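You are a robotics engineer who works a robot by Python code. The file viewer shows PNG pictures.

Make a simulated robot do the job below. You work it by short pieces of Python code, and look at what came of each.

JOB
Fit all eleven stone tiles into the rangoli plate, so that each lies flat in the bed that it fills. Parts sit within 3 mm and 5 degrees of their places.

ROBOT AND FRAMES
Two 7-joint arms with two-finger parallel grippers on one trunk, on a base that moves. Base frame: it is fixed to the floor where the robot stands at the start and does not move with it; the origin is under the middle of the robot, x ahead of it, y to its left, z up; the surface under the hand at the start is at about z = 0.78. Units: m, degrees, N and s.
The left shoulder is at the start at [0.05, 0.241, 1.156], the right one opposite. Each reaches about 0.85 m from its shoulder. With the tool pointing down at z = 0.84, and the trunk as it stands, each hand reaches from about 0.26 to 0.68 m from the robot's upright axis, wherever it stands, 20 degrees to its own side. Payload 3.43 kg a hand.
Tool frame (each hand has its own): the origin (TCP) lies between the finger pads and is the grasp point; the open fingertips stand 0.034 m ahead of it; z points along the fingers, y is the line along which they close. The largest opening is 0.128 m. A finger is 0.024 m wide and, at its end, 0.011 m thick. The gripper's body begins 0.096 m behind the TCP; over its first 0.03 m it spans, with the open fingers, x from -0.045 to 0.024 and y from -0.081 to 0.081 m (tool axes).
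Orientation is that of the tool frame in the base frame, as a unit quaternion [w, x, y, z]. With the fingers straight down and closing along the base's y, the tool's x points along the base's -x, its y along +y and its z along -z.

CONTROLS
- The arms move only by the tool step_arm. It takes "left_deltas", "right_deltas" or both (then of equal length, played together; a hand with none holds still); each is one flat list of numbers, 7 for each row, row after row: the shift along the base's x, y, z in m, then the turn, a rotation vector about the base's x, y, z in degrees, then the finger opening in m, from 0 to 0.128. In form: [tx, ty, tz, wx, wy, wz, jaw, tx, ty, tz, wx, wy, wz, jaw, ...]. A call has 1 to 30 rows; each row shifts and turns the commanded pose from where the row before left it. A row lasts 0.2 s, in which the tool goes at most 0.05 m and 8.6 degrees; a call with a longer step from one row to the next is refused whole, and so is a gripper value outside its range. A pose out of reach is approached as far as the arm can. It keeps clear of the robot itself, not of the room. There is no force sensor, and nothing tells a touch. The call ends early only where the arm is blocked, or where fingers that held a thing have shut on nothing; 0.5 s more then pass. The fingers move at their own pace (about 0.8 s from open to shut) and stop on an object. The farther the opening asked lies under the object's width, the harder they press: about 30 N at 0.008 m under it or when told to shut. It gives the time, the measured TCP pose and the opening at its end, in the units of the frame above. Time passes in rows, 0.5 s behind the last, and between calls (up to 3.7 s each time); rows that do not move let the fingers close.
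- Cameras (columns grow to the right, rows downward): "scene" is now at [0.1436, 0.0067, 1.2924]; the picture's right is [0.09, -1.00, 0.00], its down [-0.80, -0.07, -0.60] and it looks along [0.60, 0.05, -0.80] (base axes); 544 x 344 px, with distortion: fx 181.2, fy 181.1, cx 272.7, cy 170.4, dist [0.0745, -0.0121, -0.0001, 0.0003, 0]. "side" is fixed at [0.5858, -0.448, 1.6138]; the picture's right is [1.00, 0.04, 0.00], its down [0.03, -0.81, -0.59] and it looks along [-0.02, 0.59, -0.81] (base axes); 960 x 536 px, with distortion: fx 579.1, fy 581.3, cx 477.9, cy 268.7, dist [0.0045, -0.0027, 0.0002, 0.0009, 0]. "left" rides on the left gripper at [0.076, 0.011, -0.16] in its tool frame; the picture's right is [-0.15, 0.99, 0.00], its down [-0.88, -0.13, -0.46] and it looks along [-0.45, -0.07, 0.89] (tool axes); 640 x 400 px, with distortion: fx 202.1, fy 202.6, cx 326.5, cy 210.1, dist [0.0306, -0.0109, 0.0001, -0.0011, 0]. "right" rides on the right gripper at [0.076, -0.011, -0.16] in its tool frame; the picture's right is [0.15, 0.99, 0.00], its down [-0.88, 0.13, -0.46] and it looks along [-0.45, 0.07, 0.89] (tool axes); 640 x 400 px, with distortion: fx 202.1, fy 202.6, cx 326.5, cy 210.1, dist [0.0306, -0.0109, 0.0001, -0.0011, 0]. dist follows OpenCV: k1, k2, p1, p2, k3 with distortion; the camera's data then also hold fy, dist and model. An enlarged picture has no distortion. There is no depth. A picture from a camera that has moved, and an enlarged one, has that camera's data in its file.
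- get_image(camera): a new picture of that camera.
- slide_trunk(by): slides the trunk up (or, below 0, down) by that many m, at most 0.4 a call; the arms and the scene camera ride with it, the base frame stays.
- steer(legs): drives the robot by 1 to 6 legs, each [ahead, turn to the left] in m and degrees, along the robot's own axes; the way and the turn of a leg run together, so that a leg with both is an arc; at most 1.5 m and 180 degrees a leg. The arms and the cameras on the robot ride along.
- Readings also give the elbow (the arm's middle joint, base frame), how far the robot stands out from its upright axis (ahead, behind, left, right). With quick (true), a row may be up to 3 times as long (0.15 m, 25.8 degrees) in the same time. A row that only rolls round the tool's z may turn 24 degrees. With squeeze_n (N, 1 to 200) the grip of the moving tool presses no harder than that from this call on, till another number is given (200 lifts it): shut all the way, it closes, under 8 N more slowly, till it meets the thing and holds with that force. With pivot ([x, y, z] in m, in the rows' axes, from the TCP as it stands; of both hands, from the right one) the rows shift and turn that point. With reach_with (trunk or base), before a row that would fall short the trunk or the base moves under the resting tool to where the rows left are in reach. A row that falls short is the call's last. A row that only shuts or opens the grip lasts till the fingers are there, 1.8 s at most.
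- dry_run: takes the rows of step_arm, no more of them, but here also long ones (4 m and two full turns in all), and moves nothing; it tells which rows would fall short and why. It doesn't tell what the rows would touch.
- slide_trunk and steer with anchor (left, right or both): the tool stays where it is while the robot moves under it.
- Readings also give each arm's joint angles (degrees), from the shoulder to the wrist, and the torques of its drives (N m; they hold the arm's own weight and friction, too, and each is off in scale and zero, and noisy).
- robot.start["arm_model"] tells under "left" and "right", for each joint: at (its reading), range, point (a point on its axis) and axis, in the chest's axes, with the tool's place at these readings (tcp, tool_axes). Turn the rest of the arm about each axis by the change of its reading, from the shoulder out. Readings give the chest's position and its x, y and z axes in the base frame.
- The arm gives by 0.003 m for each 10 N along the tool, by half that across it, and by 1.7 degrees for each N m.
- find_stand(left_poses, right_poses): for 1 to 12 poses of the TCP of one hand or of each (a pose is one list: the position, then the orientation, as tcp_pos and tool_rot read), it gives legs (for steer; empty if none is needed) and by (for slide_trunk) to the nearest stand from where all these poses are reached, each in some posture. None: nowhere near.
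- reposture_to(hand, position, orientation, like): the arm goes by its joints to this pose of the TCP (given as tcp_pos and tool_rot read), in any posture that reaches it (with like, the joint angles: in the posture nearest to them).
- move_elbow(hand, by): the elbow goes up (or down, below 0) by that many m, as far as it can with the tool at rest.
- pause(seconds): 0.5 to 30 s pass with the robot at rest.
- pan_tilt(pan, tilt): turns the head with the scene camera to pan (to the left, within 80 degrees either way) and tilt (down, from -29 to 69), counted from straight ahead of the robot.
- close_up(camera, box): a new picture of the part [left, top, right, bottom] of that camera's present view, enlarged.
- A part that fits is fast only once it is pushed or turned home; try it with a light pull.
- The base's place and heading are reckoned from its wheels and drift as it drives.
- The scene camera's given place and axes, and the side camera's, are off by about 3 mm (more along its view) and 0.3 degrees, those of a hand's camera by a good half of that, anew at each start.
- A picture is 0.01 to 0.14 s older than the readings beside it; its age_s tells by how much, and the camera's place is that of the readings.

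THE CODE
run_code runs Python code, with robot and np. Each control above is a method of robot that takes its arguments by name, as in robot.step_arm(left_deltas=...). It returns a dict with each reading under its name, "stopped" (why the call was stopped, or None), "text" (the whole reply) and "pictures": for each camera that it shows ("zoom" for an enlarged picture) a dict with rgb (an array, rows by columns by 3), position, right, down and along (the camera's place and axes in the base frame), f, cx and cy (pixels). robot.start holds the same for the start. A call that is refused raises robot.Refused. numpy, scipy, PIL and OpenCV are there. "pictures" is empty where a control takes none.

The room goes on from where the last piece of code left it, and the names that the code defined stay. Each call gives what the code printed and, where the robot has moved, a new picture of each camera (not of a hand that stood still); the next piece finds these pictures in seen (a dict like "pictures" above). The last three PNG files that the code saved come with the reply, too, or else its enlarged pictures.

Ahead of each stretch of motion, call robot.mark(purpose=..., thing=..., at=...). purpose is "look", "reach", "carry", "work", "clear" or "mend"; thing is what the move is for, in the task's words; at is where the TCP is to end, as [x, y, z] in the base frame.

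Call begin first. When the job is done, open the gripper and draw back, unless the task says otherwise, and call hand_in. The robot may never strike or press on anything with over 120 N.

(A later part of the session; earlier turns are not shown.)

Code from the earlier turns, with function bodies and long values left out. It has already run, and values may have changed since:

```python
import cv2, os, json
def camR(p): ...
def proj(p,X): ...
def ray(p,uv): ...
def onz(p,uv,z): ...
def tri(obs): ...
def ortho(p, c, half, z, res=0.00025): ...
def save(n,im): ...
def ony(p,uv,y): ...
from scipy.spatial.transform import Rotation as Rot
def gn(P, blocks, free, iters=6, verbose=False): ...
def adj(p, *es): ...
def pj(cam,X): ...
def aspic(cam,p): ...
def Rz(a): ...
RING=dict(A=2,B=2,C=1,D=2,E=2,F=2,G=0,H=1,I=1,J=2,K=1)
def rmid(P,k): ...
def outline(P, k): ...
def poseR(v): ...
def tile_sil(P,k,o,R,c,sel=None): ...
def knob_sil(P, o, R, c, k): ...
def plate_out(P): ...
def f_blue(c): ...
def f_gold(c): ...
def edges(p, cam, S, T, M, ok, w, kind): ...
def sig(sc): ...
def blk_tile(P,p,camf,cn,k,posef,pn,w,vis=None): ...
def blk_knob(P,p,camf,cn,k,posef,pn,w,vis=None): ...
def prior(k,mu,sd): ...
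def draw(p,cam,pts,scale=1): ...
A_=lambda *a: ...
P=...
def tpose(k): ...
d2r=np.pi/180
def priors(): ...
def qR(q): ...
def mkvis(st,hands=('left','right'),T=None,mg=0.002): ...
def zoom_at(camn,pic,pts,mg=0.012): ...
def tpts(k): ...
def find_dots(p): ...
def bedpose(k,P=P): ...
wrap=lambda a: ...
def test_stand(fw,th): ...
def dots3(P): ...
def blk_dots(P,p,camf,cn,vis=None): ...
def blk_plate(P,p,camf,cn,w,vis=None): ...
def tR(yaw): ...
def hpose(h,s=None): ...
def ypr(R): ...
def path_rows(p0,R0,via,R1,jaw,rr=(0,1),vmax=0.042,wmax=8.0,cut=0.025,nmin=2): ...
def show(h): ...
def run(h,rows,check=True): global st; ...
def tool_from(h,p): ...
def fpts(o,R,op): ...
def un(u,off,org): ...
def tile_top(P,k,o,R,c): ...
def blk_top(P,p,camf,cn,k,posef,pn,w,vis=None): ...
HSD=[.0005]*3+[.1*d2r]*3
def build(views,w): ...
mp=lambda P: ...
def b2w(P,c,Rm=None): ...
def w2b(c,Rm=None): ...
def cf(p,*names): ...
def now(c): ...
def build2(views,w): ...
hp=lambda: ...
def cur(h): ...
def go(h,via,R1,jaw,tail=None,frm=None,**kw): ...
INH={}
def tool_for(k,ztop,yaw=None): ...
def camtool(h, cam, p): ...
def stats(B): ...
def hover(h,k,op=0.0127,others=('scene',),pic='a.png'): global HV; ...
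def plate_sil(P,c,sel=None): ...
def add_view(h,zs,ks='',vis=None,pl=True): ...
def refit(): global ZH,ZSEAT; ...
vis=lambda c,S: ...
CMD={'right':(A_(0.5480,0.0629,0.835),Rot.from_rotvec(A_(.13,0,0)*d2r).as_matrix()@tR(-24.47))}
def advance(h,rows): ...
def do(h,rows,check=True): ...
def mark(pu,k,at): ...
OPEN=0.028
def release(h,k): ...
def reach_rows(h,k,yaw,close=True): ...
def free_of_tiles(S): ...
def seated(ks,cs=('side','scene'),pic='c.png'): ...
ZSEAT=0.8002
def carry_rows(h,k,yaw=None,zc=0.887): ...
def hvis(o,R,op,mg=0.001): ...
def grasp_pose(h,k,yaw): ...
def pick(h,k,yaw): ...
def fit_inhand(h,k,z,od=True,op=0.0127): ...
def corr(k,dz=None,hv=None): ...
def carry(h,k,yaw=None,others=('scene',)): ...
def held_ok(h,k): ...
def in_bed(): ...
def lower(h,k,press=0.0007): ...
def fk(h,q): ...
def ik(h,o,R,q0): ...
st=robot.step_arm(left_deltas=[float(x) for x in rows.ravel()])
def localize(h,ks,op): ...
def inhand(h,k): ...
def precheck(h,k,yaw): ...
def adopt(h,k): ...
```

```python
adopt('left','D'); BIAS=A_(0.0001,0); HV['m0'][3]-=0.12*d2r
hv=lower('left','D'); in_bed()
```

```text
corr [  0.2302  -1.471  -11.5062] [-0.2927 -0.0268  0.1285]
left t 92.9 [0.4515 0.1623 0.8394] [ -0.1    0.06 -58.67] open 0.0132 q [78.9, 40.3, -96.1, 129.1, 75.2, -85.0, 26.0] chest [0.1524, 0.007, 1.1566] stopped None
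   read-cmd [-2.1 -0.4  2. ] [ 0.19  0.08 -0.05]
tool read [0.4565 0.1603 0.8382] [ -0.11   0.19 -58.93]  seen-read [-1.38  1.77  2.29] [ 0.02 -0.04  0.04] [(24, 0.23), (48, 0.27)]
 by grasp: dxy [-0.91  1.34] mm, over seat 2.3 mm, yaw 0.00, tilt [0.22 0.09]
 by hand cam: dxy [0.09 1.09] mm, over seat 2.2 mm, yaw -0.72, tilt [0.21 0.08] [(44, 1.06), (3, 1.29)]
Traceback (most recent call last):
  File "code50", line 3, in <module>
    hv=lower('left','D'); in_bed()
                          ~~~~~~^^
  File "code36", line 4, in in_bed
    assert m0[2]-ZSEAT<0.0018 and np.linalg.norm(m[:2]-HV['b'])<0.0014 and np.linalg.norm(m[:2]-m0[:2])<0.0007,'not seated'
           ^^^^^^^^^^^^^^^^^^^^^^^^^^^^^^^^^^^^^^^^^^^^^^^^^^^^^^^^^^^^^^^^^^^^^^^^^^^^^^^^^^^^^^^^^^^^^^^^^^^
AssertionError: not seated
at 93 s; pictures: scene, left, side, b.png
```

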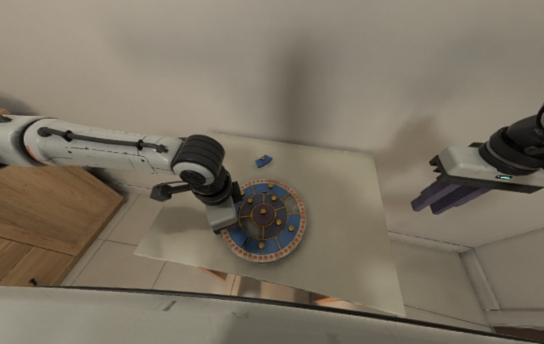

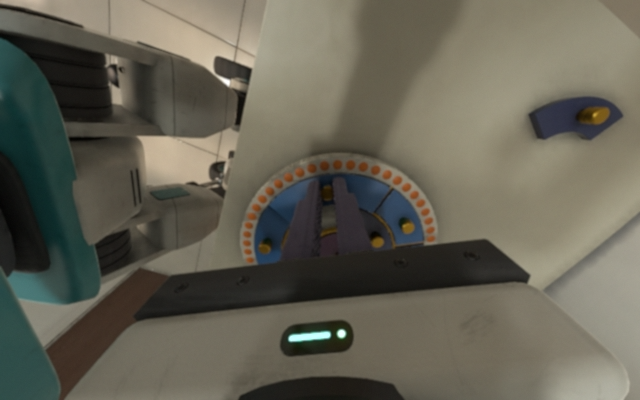

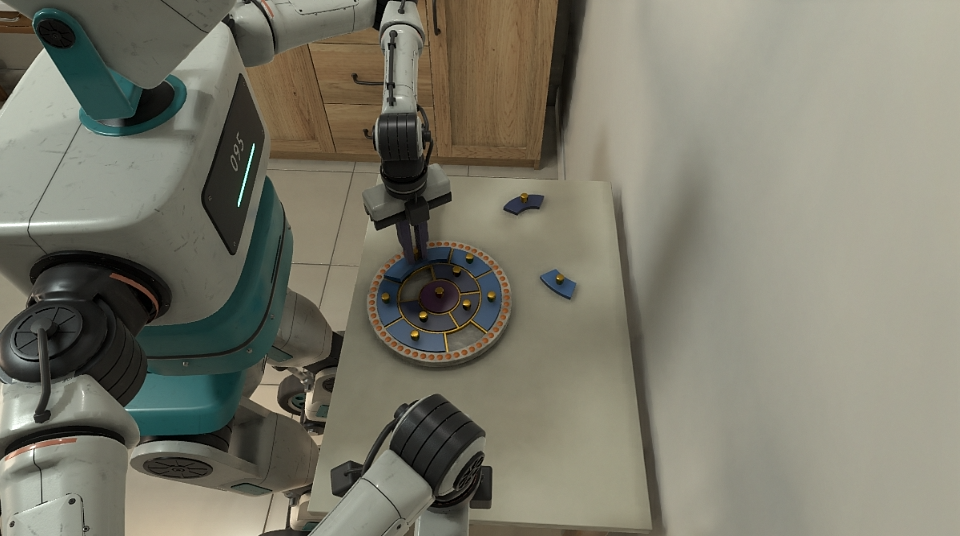

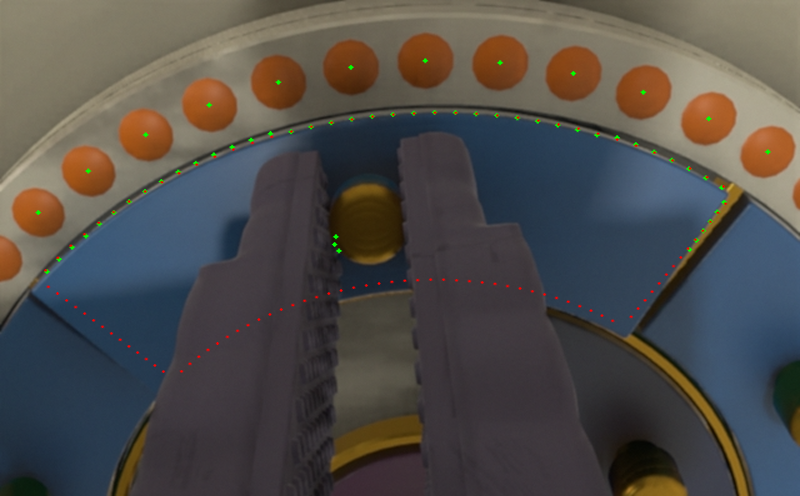

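```python
pts=outline(P,'D')[0]@Rz(HV['a']).T+np.r_[HV['b'],ZSEAT+.004]
zs_=zoom_at('side',now('side'),pts,0.008); zr_=zoom_at('right',now('right'),pts,0.008); zl_=HV['zt']
save('a.png',cv2.resize(zs_['rgb'],None,fx=1.5,fy=1.5,interpolation=cv2.INTER_CUBIC)); save('b.png',cv2.resize(zl_['rgb'],None,fx=2,fy=2,interpolation=cv2.INTER_CUBIC)); save('c.png',zr_['rgb'])
print(st['left_joint torques'])
```

```text
[7.12, -1.08, 4.28, 1.6, -0.34, 1.46, -0.03]
at 93 s; pictures: a.png, b.png, c.png
```

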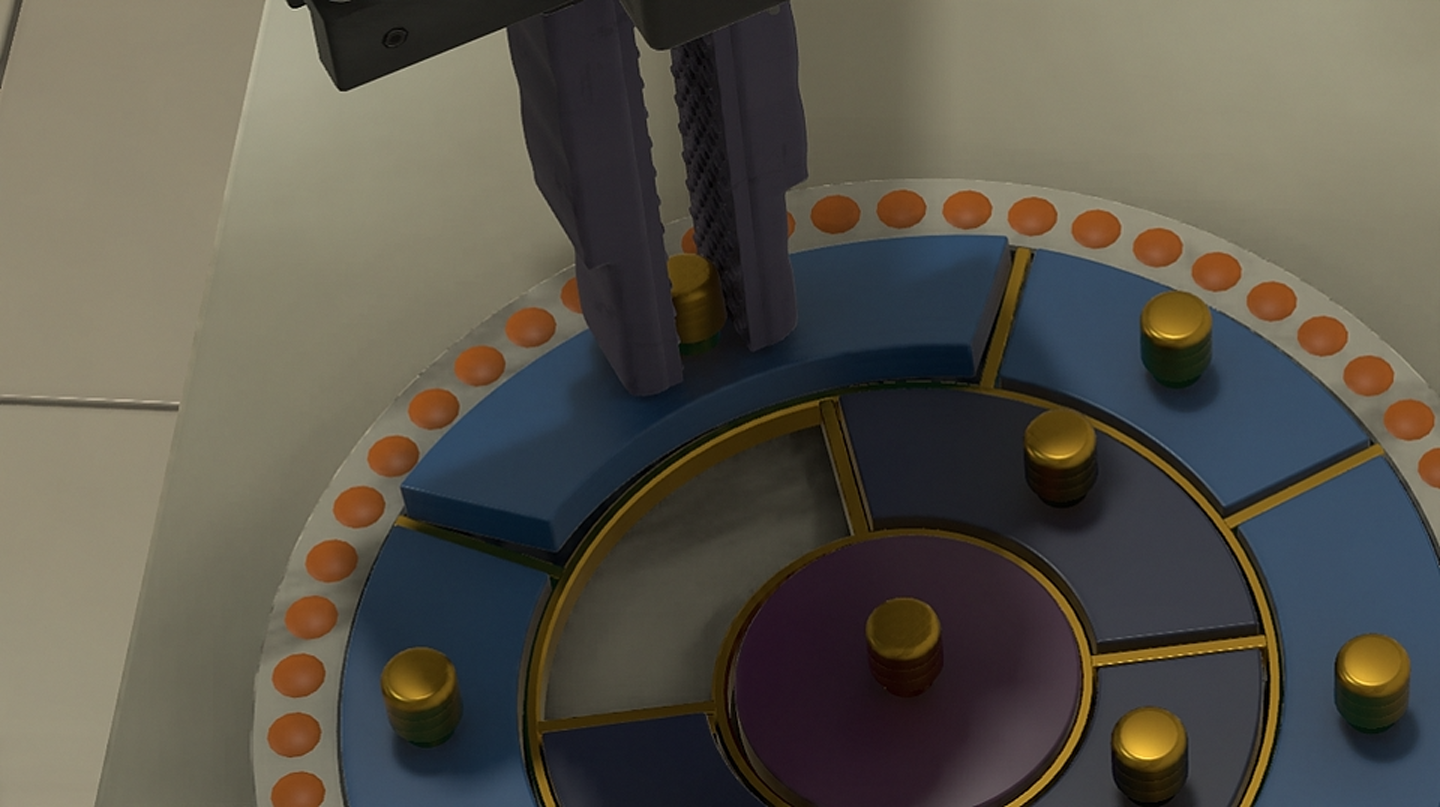

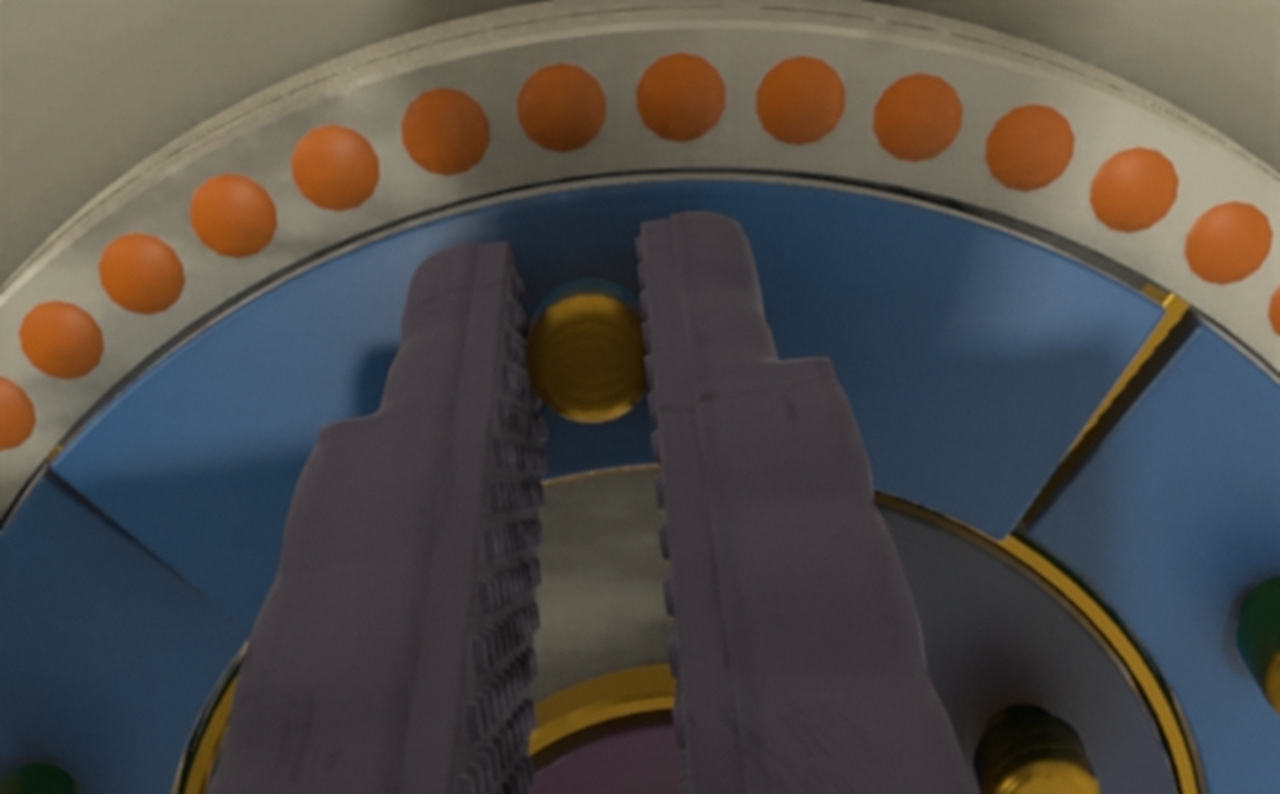

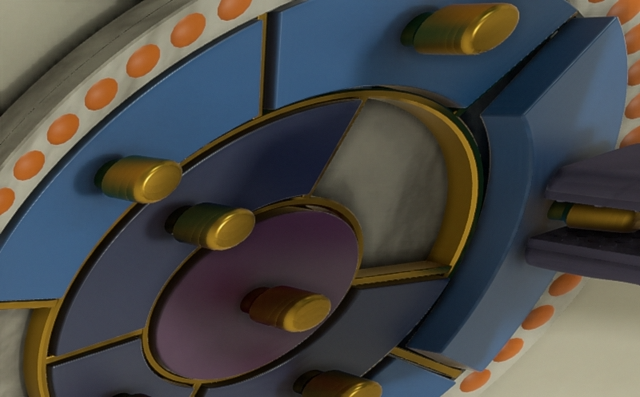

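```python
def corners(k):
    ri,ro,g=P['tr%d'%RING[k]];al=P['al'+k][0];out=[]
    for s in(1,-1):
        for r in(ri,ro): a=s*(al-np.arcsin(g/r)); out.append([r*np.cos(a)-(ri+ro)/2,r*np.sin(a),0])
    return np.array(out)
cs=['eside','sx'];P['sx']=np.zeros(6);zs_['_q']=[]
gn(P,[blk_dots(P,zs_,cf(zs_,*cs),cs),prior('sx',np.zeros(6),HSD)],['sx'],3); print(P['sx'])
cl=['eleft','hx','od']; C=corners('D'); up=lambda u,s:(np.array(u,float)+.5)/s-.5
def fc(P):
    o,R=mp(P);X=np.vstack([C,[[0,0,.0172]]])@R.T+o
    return np.r_[(pj(cf(zs_,*cs)(P),X)-up([(552,520),(402,487),(972,346),(1007,237),(684,273)],1.5)).ravel(),(pj(cf(zl_,*cl)(P),X[1:])-up([(51,468),(1003,539),(1165,309),(589,366)],2)).ravel()]
P['m']=HV['m0'].copy(); gn(P,[(fc,['m'],0)],['m'],6); print(fc(P).round(1))
o2=HV['o']+HV['d']; vv=hvis(o2,HV['R'],.0132)
for w in(.001,.0006):
    B=[(fc,['m'],1)]
    for z,cn in((zs_,cs),(zl_,cl)): z['_q']=[];B+=[blk_top(P,z,cf(z,*cn),cn,'D',mp,['m'],w,vv),blk_knob(P,z,cf(z,*cn),cn,'D',mp,['m'],w,vv)]
    gn(P,B,['m'],4)
m=P['m'].copy();print(stats(B),(m[:3]-np.r_[HV['b'],ZSEAT])*1000,wrap(m[3]-HV['a'])/d2r,m[4:]/d2r)
o,R=mp(P); print('in hand',(o-o2)@HV['R']*1000,'knob mid',(o+R[:,2]*.010-o2)@HV['R']*1000,'was',INH['D'][0]*1000,'hand-cmd',(o2-CMD['left'][0])*1000)
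X=outline(P,'D')[0]; X=np.vstack([C,X[[0,9,19,28,37,38,47,57,66,75]]])
for x in X:
    L=(x-[0,0,P['th'][0]])@R.T+o-P['pl'][:3]; r=np.hypot(*L[:2]);a=np.arctan2(L[1],L[0])
    print('bottom r %.1f ang %.1f z-wall %.1f  to spokes %.1f %.1f'%(r*1000,a/d2r,L[2]*1000,r*np.sin(a-P['sp'][5])*1000,r*np.sin(P['sp'][6]-a)*1000))
save('a.png',np.hstack([draw(z,cf(z,*cn)(P),[tile_top(P,'D',o,R,z['position'])[0],tile_sil(P,'D',o,R,z['position'])[0]],600/z['rgb'].shape[0]) for z,cn in((zs_,cs),(zl_,cl))]))
```

```text
[-0.     -0.      0.      0.     -0.0001  0.    ]
[-0.   1.6 -1.7  0.1 -0.6  0.7  1.4 -0.6 -0.5  0.6 -1.8  1.1  0.1  0.9  2.  -0.9  1.3 -1.5]
[(18, 1.19), (39, 0.57), (4, 1.15), (58, 0.54), (10, 0.88)] [-0.5951  0.3388  2.9604] -0.0762881744677487 [-9.9537 -4.5295]
in hand [-1.5758 -0.0351 37.3678] knob mid [ 0.3092  0.1458 27.5487] was [-0.5539  0.1816 38.0085] hand-cmd [-0.9363  1.1881  3.0967]
bottom r 71.8 ang 160.0 z-wall 3.3  to spokes 70.4 1.5
bottom r 104.1 ang 160.6 z-wall -1.0  to spokes 102.3 1.2
bottom r 70.9 ang 82.9 z-wall 1.3  to spokes 2.1 69.4
bottom r 103.1 ang 82.2 z-wall -3.9  to spokes 1.8 101.3
bottom r 70.9 ang 84.9 z-wall 1.1  to spokes 4.6 68.9
bottom r 70.8 ang 102.8 z-wall -0.4  to spokes 26.0 60.3
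bottom r 71.0 ang 122.6 z-wall -0.6  to spokes 46.9 44.3
bottom r 71.3 ang 140.4 z-wall 0.6  to spokes 61.2 25.3
bottom r 71.7 ang 158.0 z-wall 2.9  to spokes 69.8 4.0
bottom r 103.1 ang 83.6 z-wall -4.1  to spokes 4.2 100.7
bottom r 102.9 ang 102.0 z-wall -6.4  to spokes 36.5 88.4
bottom r 103.1 ang 122.6 z-wall -6.7  to spokes 68.0 64.4
bottom r 103.5 ang 141.0 z-wall -4.9  to spokes 89.4 35.9
bottom r 104.1 ang 159.2 z-wall -1.3  to spokes 101.8 3.7
at 93 s; pictures: none, as the robot has not moved
```

```python
Rh=HV['R']; t_,Rt_=poseR(m); yax=Rh[:,1]; ang=-(np.r_[m[4:],0]@yax); Q=Rot.from_rotvec(yax*ang).as_matrix()
Rin=Rot.from_rotvec(-yax*ang).as_matrix()@Rz(m[3])
INH['D']=((t_-o2)@Rh,Rh.T@Rin)
oc,Rc=CMD['left']; R1=Q@Rc; piv0=oc+Rc@INH['D'][0]; piv1=np.r_[HV['b'],ZSEAT+0.0095]
print(ang/d2r,(piv0-piv1)*1000)
prev=(oc,Rc);rows=[]
for fz,fr in((.45,0),(.8,.2),(1,.6),(1,.9),(1,1),(1,1),(1,1)):
    Ri=Rot.from_rotvec(yax*ang*fr).as_matrix()@Rc; oi=piv0+(piv1-piv0)*fz-Ri@INH['D'][0]
    rows.append(np.r_[oi-prev[0],Rot.from_matrix(Ri@prev[1].T).as_rotvec()/d2r,0]);prev=(oi,Ri)
print(np.array(rows))
mark('mend','D',prev[0]); do('left',rows)
def hover6(h,k,pic='a.png'):
    hv=hover(h,k,op=st[h+'_opening'],others=(),pic=pic); m0=hv['m0']; t,Rt=poseR(m0); o2=hv['o']+hv['d']; vv=hvis(o2,hv['R'],st[h+'_opening'])
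    zs=zoom_at('side',now('side'),outline(P,k)[0]@Rt.T+t,0.008); zl=hv['zt']; cl=['e'+h,'hx','od']; P['sx']=np.zeros(6)
    gn(P,[blk_dots(P,zs,cf(zs,*cs),cs,vv),prior('sx',np.zeros(6),HSD)],['sx'],3); P['m']=m0.copy()
    for w in(.002,.001,.0006):
        B=[]
        for z,cn in((zs,cs),(zl,cl)): z['_q']=[];B+=[(blk_tile if z is zs else blk_top)(P,z,cf(z,*cn),cn,k,mp,['m'],w,vv),blk_knob(P,z,cf(z,*cn),cn,k,mp,['m'],w,vv)]
        s=gn(P,B+[prior('m',m0,[.002,.002,.001,.02,.02,.02])],['m'],3)['m']
    m=P['m'].copy(); print(' two cams: dxyz',((m[:3]-np.r_[hv['b'],ZSEAT])*1000).round(2),'yaw',round(wrap(m[3]-hv['a'])/d2r,2),'tilt',(m[4:]/d2r).round(2),'sd',(s[3:]/d2r).round(2),stats(B),'seen-cmd',((o2-CMD[h][0])*1000).round(2),'sx',P['sx'])
    save(pic,np.hstack([cv2.resize(draw(z,cf(z,*cn)(P),[tile_top(P,k,*mp(P),z['position'])[0]],1.3),(900,530)) for z,cn in((zs,cs),(zl,cl))])); hv['m6']=m; return hv
hv=hover6('left','D')
```

```text
10.863208585157436 [ 0.4853 -0.9664 -9.6288]
[[-0.0002  0.0004  0.0043  0.      0.      0.      0.    ]
 [ 0.0006 -0.0009  0.0034  1.8609  1.1214 -0.0083  0.    ]
 [ 0.0014 -0.0022  0.0018  3.7217  2.2427 -0.0165  0.    ]
 [ 0.0011 -0.0018 -0.0002  2.7913  1.682  -0.0124  0.    ]
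 [ 0.0004 -0.0006 -0.0001  0.9304  0.5607 -0.0041  0.    ]
 [ 0.      0.      0.      0.      0.      0.      0.    ]
 [ 0.      0.      0.      0.      0.      0.      0.    ]]
left t 94.4 [0.4556 0.1554 0.8477] [  8.89   5.55 -58.43] open 0.0131 q [81.1, 30.3, -96.6, 120.9, 82.6, -93.8, 27.7] chest [0.1529, 0.0068, 1.1565] stopped None
   read-cmd [-1.2 -2.2  1. ] [-0.12 -0.03  0.21]
tool read [0.4607 0.1529 0.846 ] [  8.87   5.33 -58.81]  seen-read [-2.1   1.48  0.43] [ 0.11 -0.03 -0.06] [(24, 0.33), (50, 0.3)]
 by grasp: dxy [-0.48 -1.43] mm, over seat 9.2 mm, yaw -0.02, tilt [-0.21 -0.51]
 by hand cam: dxy [-0.61 -1.27] mm, over seat 9.3 mm, yaw -0.00, tilt [-0.2  -0.48] [(56, 0.96), (9, 1.88)]
 two cams: dxyz [-0.39 -1.27  9.03] yaw -0.46 tilt [0.07 0.57] sd [0.08 0.31 0.18] [(41, 0.39), (2, 0.62), (56, 0.53), (10, 0.46)] seen-cmd [-0.65 -1.39 -0.29] sx [-0.     -0.     -0.      0.     -0.      0.0002]
at 94 s; pictures: scene, left, side, a.png
```

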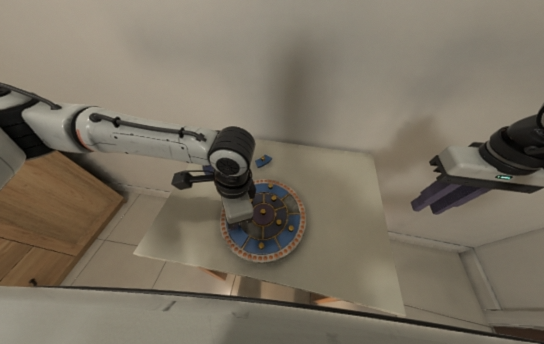

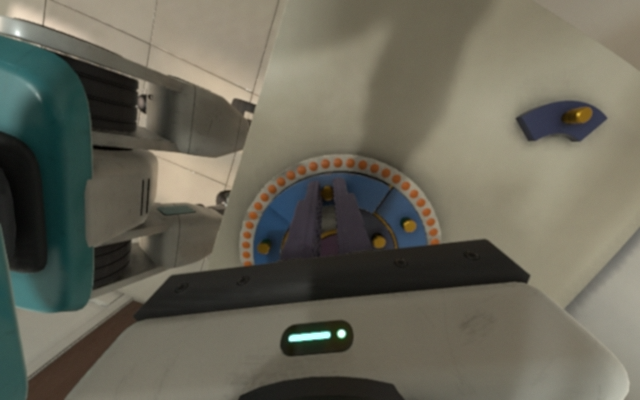

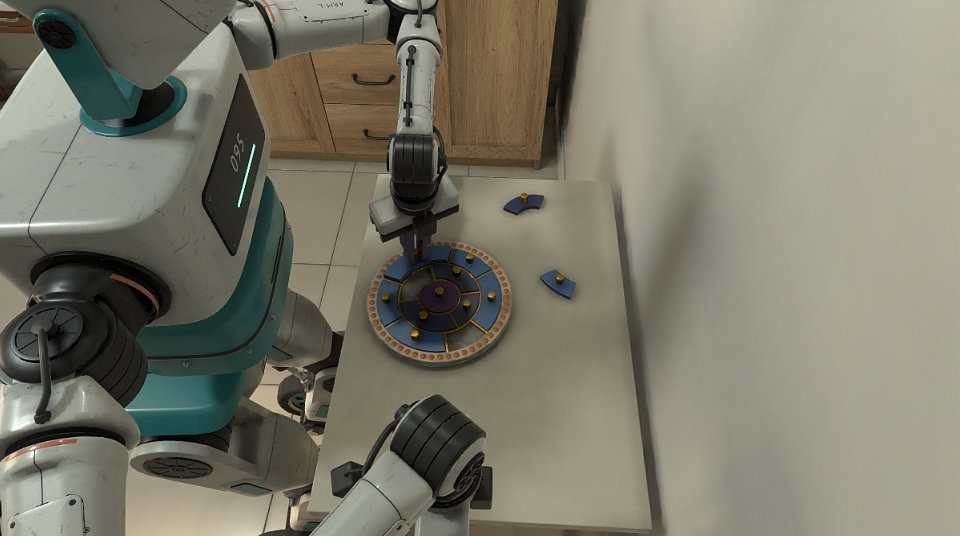

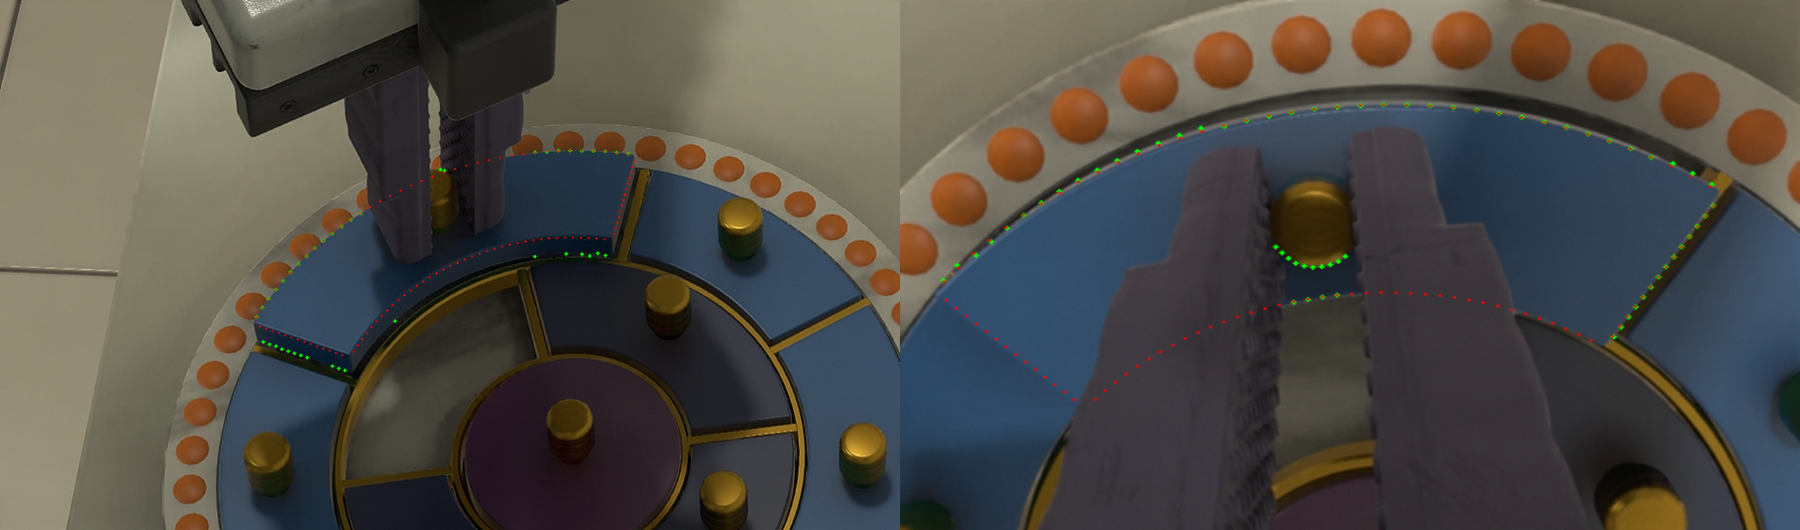

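```python
def adopt6(h,k,wt=0.6):
    m=HV['m6'].copy(); m[3:]=wt*m[3:]+(1-wt)*HV['m0'][3:]; t,Rt=poseR(m); o2=HV['o']+HV['d']
    R2=camtool(h,cf(HV['zt'],'e'+h,'hx','od')(P),HV['zt'])[1]
    INH[k]=((t-o2)@R2,R2.T@Rt); HV['m']=m.copy(); HV['m0']=m.copy()
def centre(h,k,gain=1.0,over=0.0083):
    o2=HV['o']+HV['d']; d,w=corr(k,ZSEAT+over-HV['m0'][2]); d[:2]*=gain; w*=0.8; print('centre',d*1000,w)
    do(h,[np.r_[d[:2],d[2]*.6,w,0],np.r_[0,0,d[2]*.4,0,0,0,0]],False); return hover6(h,k)
BIAS=A_(0,0); adopt6('left','D',0.7); hv=centre('left','D',0.9,0.0085)
```

```text
centre [ 0.2351  1.1433 -0.5202] [ 0.0121 -0.1957  0.2625]
left t 95.1 [0.4561 0.1557 0.8481] [  8.89   5.55 -58.43] open 0.0131 q [81.0, 30.6, -96.6, 121.0, 82.5, -93.7, 27.6] chest [0.1529, 0.0067, 1.1565] stopped None
   read-cmd [-0.9 -3.1  1.9] [-0.11  0.12 -0.07]
tool read [0.4608 0.1557 0.8457] [  8.84   5.42 -58.8 ]  seen-read [-1.69  0.22  0.81] [-0.   -0.04  0.04] [(24, 0.37), (48, 0.32)]
 by grasp: dxy [0.12 0.2 ] mm, over seat 9.1 mm, yaw -0.21, tilt [-0.15  0.31]
 by hand cam: dxy [0.11 0.17] mm, over seat 9.2 mm, yaw 0.01, tilt [-0.14  0.33] [(56, 0.56), (9, 0.54)]
 two cams: dxyz [0.11 0.15 9.23] yaw -0.2 tilt [-0.36  0.65] sd [0.09 0.35 0.2 ] [(30, 0.43), (2, 1.3), (56, 0.45), (10, 0.55)] seen-cmd [-0.33 -0.98  0.31] sx [-0.     -0.     -0.0001  0.     -0.      0.0002]
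at 95 s; pictures: scene, side, a.png
```

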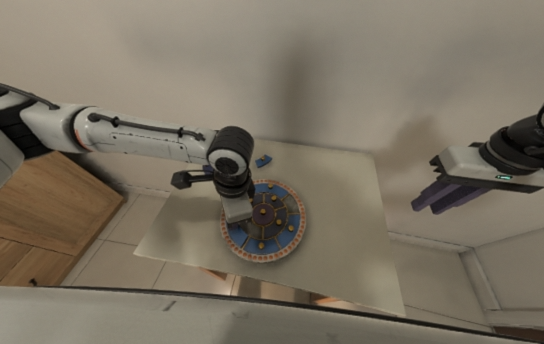

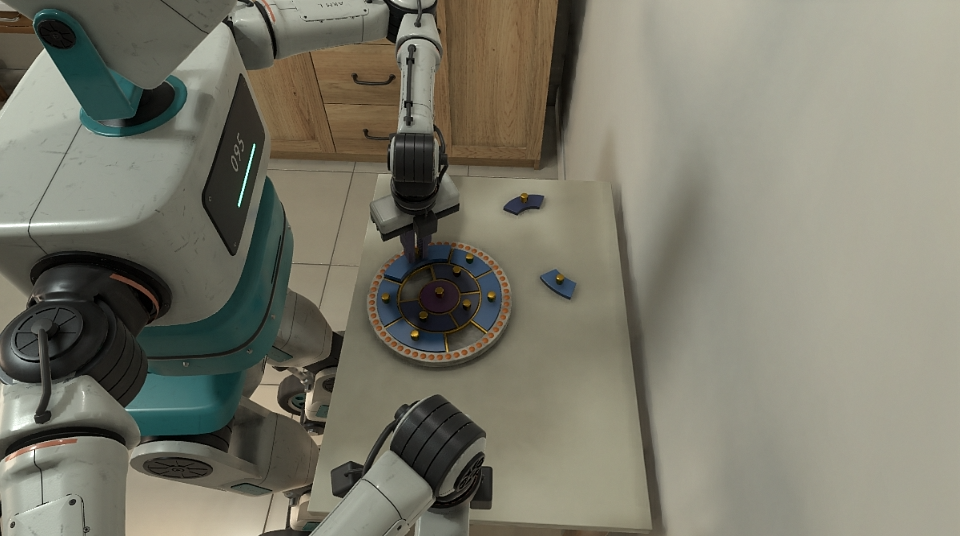

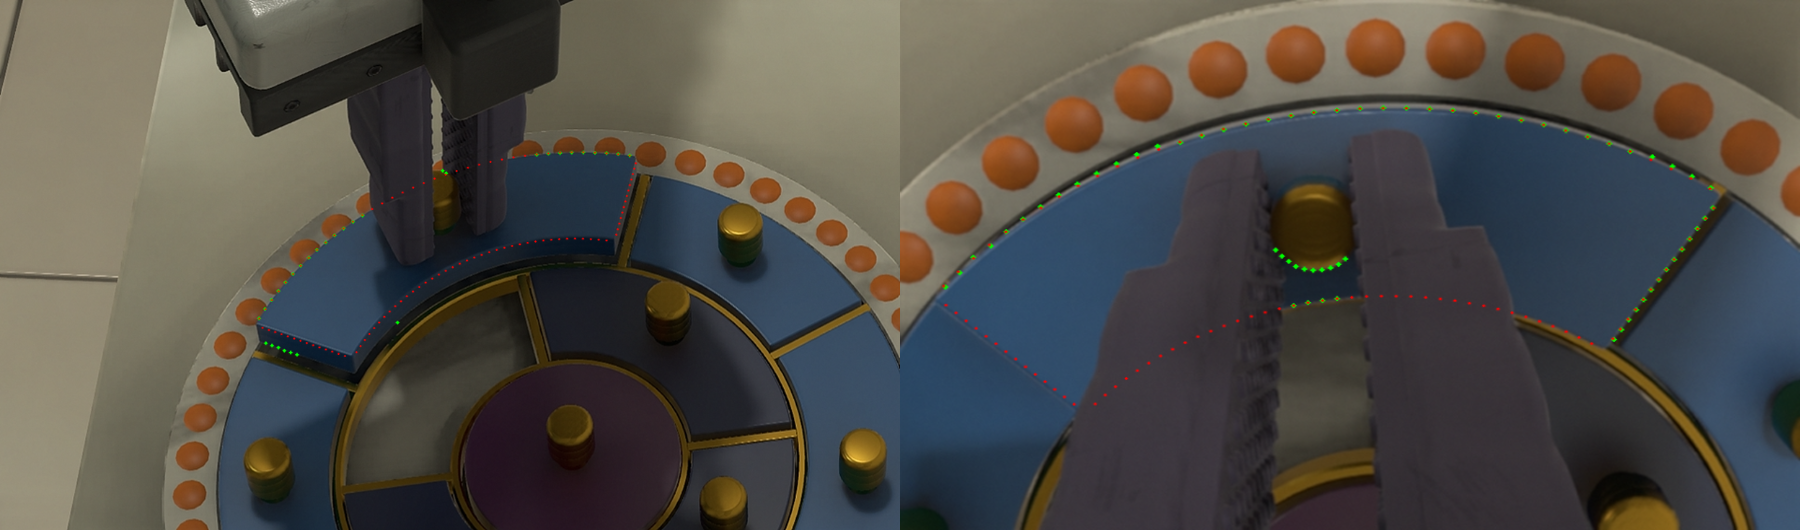

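```python
def sink(h,k,dxy=(0,0),press=0.0008):
    o2=HV['o']+HV['d']; zt=HV['m0'][2]-0.6*(o2[2]-CMD[h][0][2]); dz=ZSEAT-press-zt; print('dz',dz)
    CMD[h]=(np.r_[o2[:2],CMD[h][0][2]],CMD[h][1])
    do(h,[np.r_[dxy,dz*.2,0,0,0,0]]+[np.r_[0,0,dz*f,0,0,0,0] for f in(.3,.3,.2)],False); return hover6(h,k,'b.png')
mark('mend','D',CMD['left'][0]-[0,0,.0095])
hv=sink('left','D',(0,0.00015))
```

```text
dz -0.009718270580433397
left t 96.3 [0.4568 0.1554 0.8365] [  9.02   5.35 -58.28] open 0.0131 q [80.0, 30.3, -97.4, 120.4, 81.1, -93.0, 27.9] chest [0.1529, 0.0066, 1.1565] stopped None
   read-cmd [ 0.1 -2.5  0. ] [ 0.02 -0.08  0.09]
tool read [0.4611 0.1522 0.8363] [  9.02   5.33 -58.41]  seen-read [-1.97  3.06  1.05] [ 0.05 -0.01 -0.31] [(22, 0.32), (50, 0.23)]
 by grasp: dxy [ 0.1  -0.25] mm, over seat -0.1 mm, yaw -0.19, tilt [0.09 0.24]
 by hand cam: dxy [ 0.2  -0.18] mm, over seat 0.7 mm, yaw -0.01, tilt [0.09 0.21] [(64, 0.51), (10, 0.66)]
 two cams: dxyz [ 0.16 -0.14  0.89] yaw -0.13 tilt [-0.04  0.29] sd [0.06 0.27 0.21] [(23, 0.34), (2, 3.29), (64, 0.42), (10, 0.71)] seen-cmd [-0.06 -0.76  0.84] sx [-0.     -0.     -0.      0.     -0.      0.0002]
at 96 s; pictures: scene, left, side, b.png
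```

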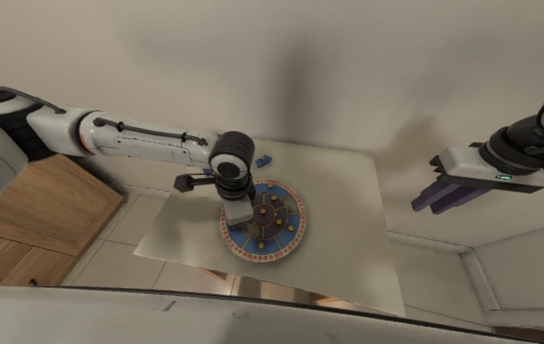

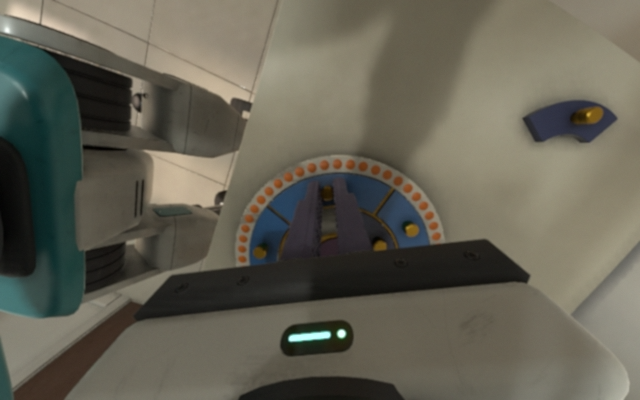

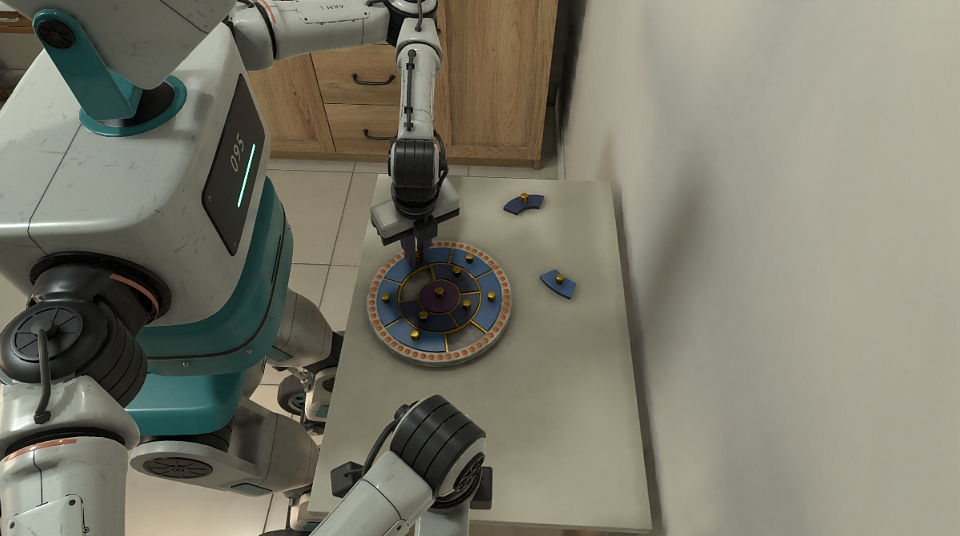

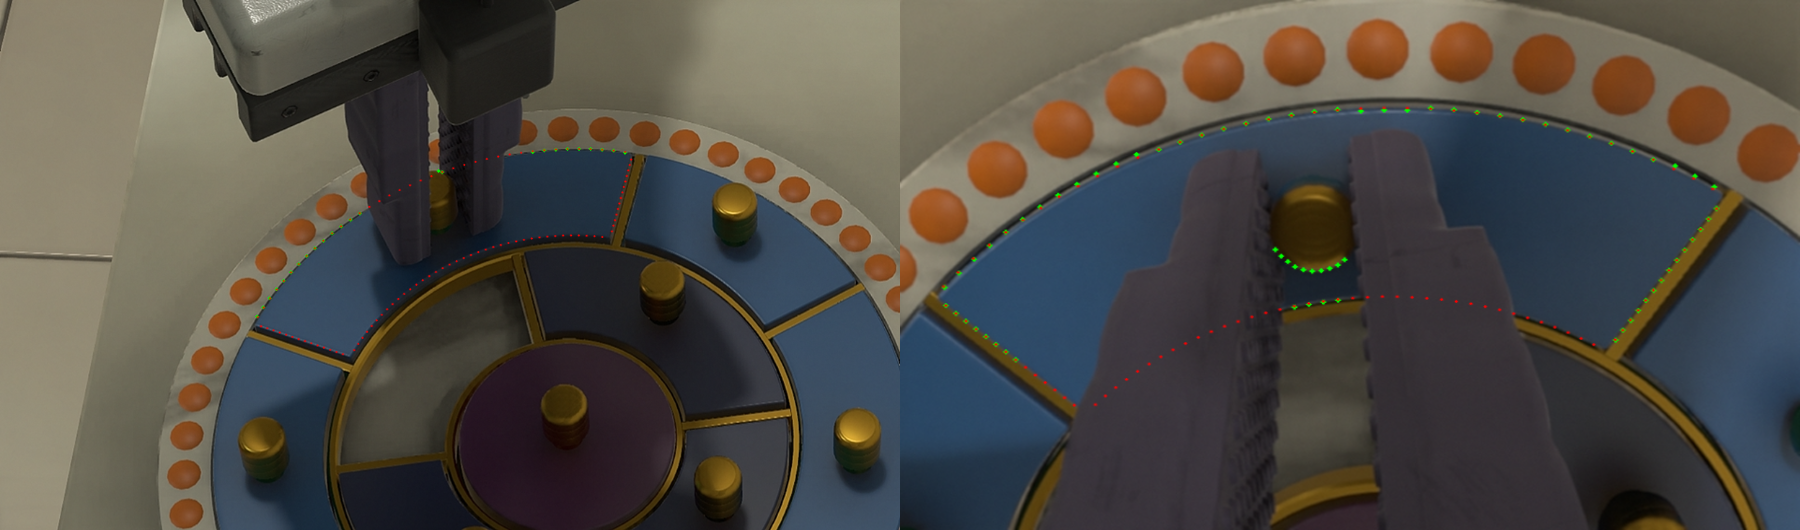

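```python
def carry(h,k,yaw=None):
    rows,o1=carry_rows(h,k,yaw); rows=np.vstack([rows,np.zeros(7)]); mark('carry',k,o1-[0,0,.01]); print(len(rows),'rows'); do(h,rows)
    return hover6(h,k)
precheck('left','E',-35)
release('left','D'); pick('left','E',-35); held_ok('left','E')
r_=seated('D',('side','scene'),None)
hv=carry('left','E')
```

```text
every row is in reach
left t 96.8 [0.4573 0.1554 0.8363] [  8.92   5.4  -58.28] open 0.0281 q [80.0, 30.3, -97.4, 120.3, 81.0, -93.0, 27.8] chest [0.1529, 0.0067, 1.1565] stopped None
   read-cmd [ 0.6 -2.5 -0.2] [-0.08 -0.02  0.09]
12 rows
left t 100.8 [0.7022 0.1267 0.8244] [ -0.25  -0.04 -34.8 ] open 0.0128 q [80.0, 12.0, -90.8, 61.2, 83.0, -82.7, 9.9] chest [0.1518, 0.0081, 1.1556] stopped None
   read-cmd [-2.  -4.2 -1. ] [-0.25 -0.04  0.06]
located: seen-cmd [-0.53 -1.6   0.45] [ -0.14   0.14 -34.95] [(50, 0.12)]
moved by grasp [-0.7788 -1.3879  0.0004] yaw free 0.13 used 0.01 in hand [ 0.2993  0.1614 37.8526] tool [0.706  0.1268 0.8259] [ -0.14   0.14 -34.95] [(30, 0.29), (9, 1.08)]
side plate seen off by [ 0.07 -0.  ] [(108, 0.12)]
scene plate seen off by [ 0.14 -0.47] [(108, 0.19)]
D dxyz mm [-0.54 -0.99  1.  ] yaw,tilt [0.19 0.38 0.01] sd z 0.11 tilt [0.26 0.18] [(50, 0.39), (17, 2.41), (104, 0.81), (17, 0.33)]
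15 rows
left t 103.9 [0.5458 0.0081 0.8478] [ 0.11  0.04 37.2 ] open 0.0128 q [79.1, 8.0, -91.2, 94.1, 79.1, -88.1, 118.4] chest [0.1509, 0.0083, 1.1569] stopped None
   read-cmd [-0.2 -3.8 -0.8] [0.11 0.04 0.12]
tool read [0.5477 0.0073 0.8483] [ 0.08  0.18 37.01]  seen-read [0.58 1.22 0.3 ] [ 0.08 -0.13 -0.04] [(4, 0.47), (62, 0.2)]
 by grasp: dxy [ 0.21 -1.16] mm, over seat 10.6 mm, yaw 0.03, tilt [0.35 0.14]
 by hand cam: dxy [ 0.23 -1.1 ] mm, over seat 10.7 mm, yaw -0.26, tilt [0.35 0.15] [(25, 0.46), (9, 0.3)]
 two cams: dxyz [ 0.17 -1.1  10.7 ] yaw -0.18 tilt [0.45 0.52] sd [0.34 0.68 0.9 ] [(1, 0.33), (25, 0.4), (9, 0.28)] seen-cmd [ 0.24 -1.27  0.09] sx [-0.     -0.     -0.      0.     -0.0001 -0.    ]
at 104 s; pictures: scene, left, side, c.png, a.png
```

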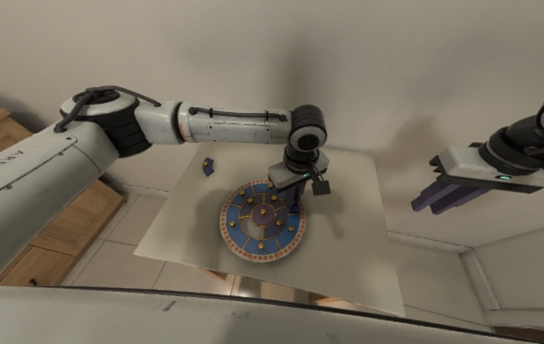

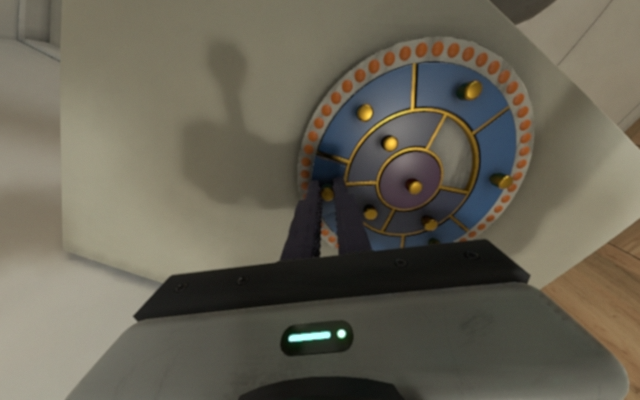

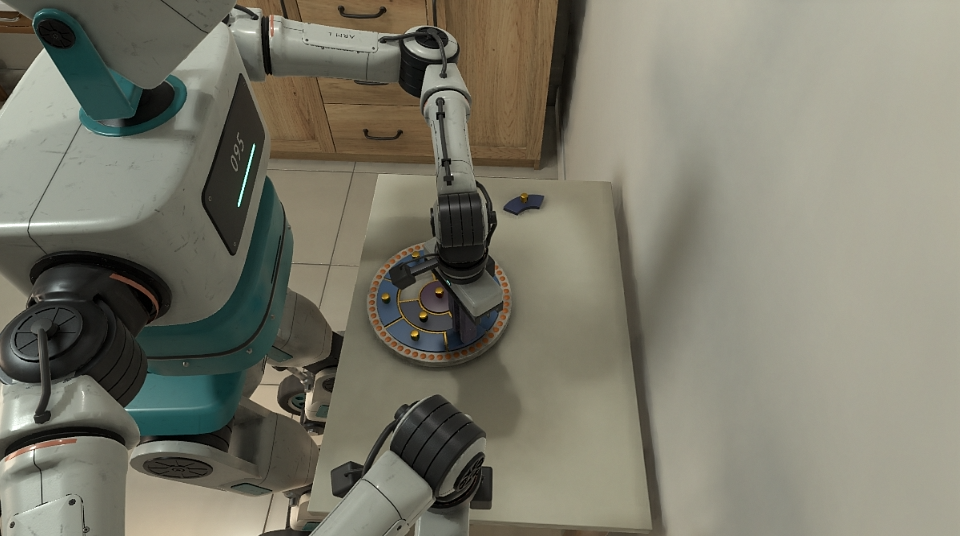

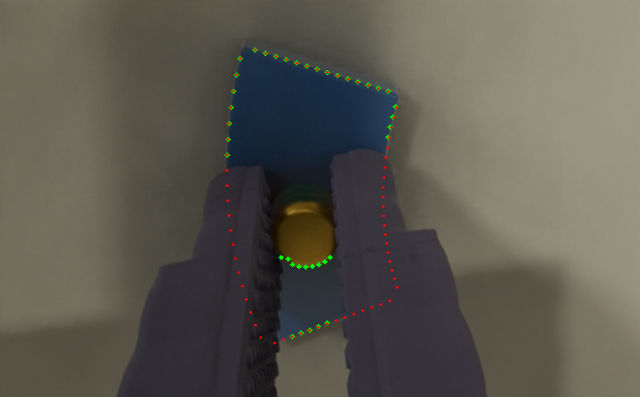

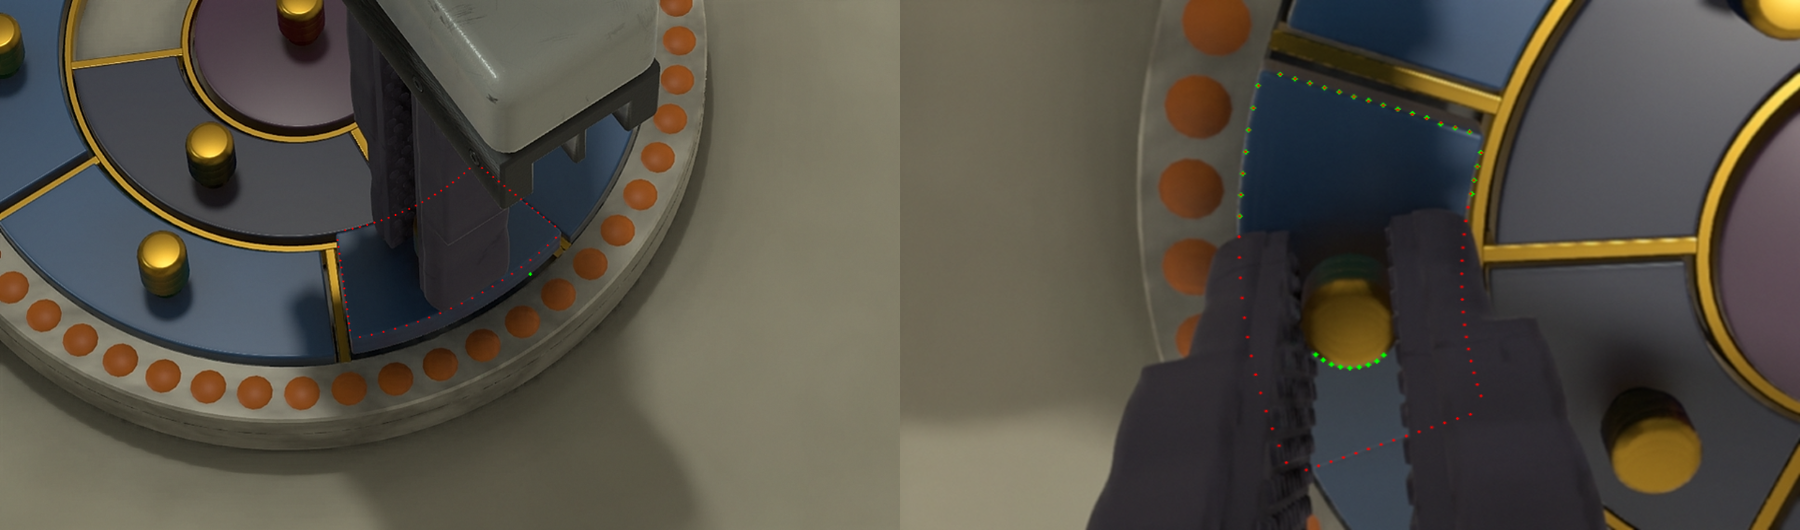

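```python
adopt6('left','E',0.2); hv=centre('left','E',0.9,0.0085)
err=hv['m6'][:2]-hv['b']
assert np.linalg.norm(err)<0.0006
hv=sink('left','E',-err*0.7)
```

```text
centre [-0.2849  1.2095 -2.2027] [-0.2946 -0.174   0.0097]
left t 104.6 [0.5459 0.01   0.8462] [-0.62  0.04 37.09] open 0.0128 q [78.7, 8.6, -91.2, 94.7, 78.7, -87.5, 118.3] chest [0.1509, 0.0082, 1.1569] stopped None
   read-cmd [ 0.2 -3.1 -0.1] [-0.32  0.21  0.  ]
tool read [0.5466 0.0087 0.8454] [-0.43  0.   36.91]  seen-read [1.24 1.13 1.23] [ 0.02 -0.1   0.02] [(6, 0.73), (64, 0.19)]
 by grasp: dxy [-0.19 -0.12] mm, over seat 8.7 mm, yaw -0.05, tilt [-0.21  0.07]
 by hand cam: dxy [-0.21 -0.1 ] mm, over seat 8.8 mm, yaw -0.22, tilt [-0.2   0.08] [(25, 0.63), (9, 0.37)]
 two cams: dxyz [-0.34 -0.08  9.03] yaw 0.08 tilt [0.27 0.45] sd [0.45 0.86 0.96] [(25, 0.37), (9, 0.18)] seen-cmd [ 0.06 -1.12  0.3 ] sx [-0.     -0.     -0.      0.     -0.0001 -0.    ]
dz -0.009327282334959941
left t 105.6 [0.5471 0.0102 0.8396] [-0.47 -0.04 37.09] open 0.0128 q [78.0, 8.6, -91.8, 94.2, 77.8, -86.9, 118.1] chest [0.1508, 0.0083, 1.1569] stopped None
   read-cmd [ 1.1 -1.8  2.6] [-0.18  0.14  0.  ]
tool read [0.5475 0.0089 0.8378] [-0.23 -0.09 36.94]  seen-read [1.27 1.33 0.37] [-0.11 -0.02 -0.01] [(4, 0.67), (58, 0.18)]
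 by grasp: dxy [0.68 0.32] mm, over seat 0.2 mm, yaw -0.06, tilt [-0.14  0.06]
 by hand cam: dxy [0.65 0.04] mm, over seat 0.4 mm, yaw 0.21, tilt [-0.14  0.05] [(30, 0.32), (9, 0.41)]
 two cams: dxyz [ 0.64 -0.06  0.63] yaw -0.02 tilt [-0.52 -0.34] sd [0.39 0.63 0.53] [(4, 0.86), (30, 0.17), (9, 0.34)] seen-cmd [0.63 0.34 1.1 ] sx [-0.     -0.     -0.      0.     -0.0001 -0.    ]
at 106 s; pictures: scene, left, side, a.png, b.png
```

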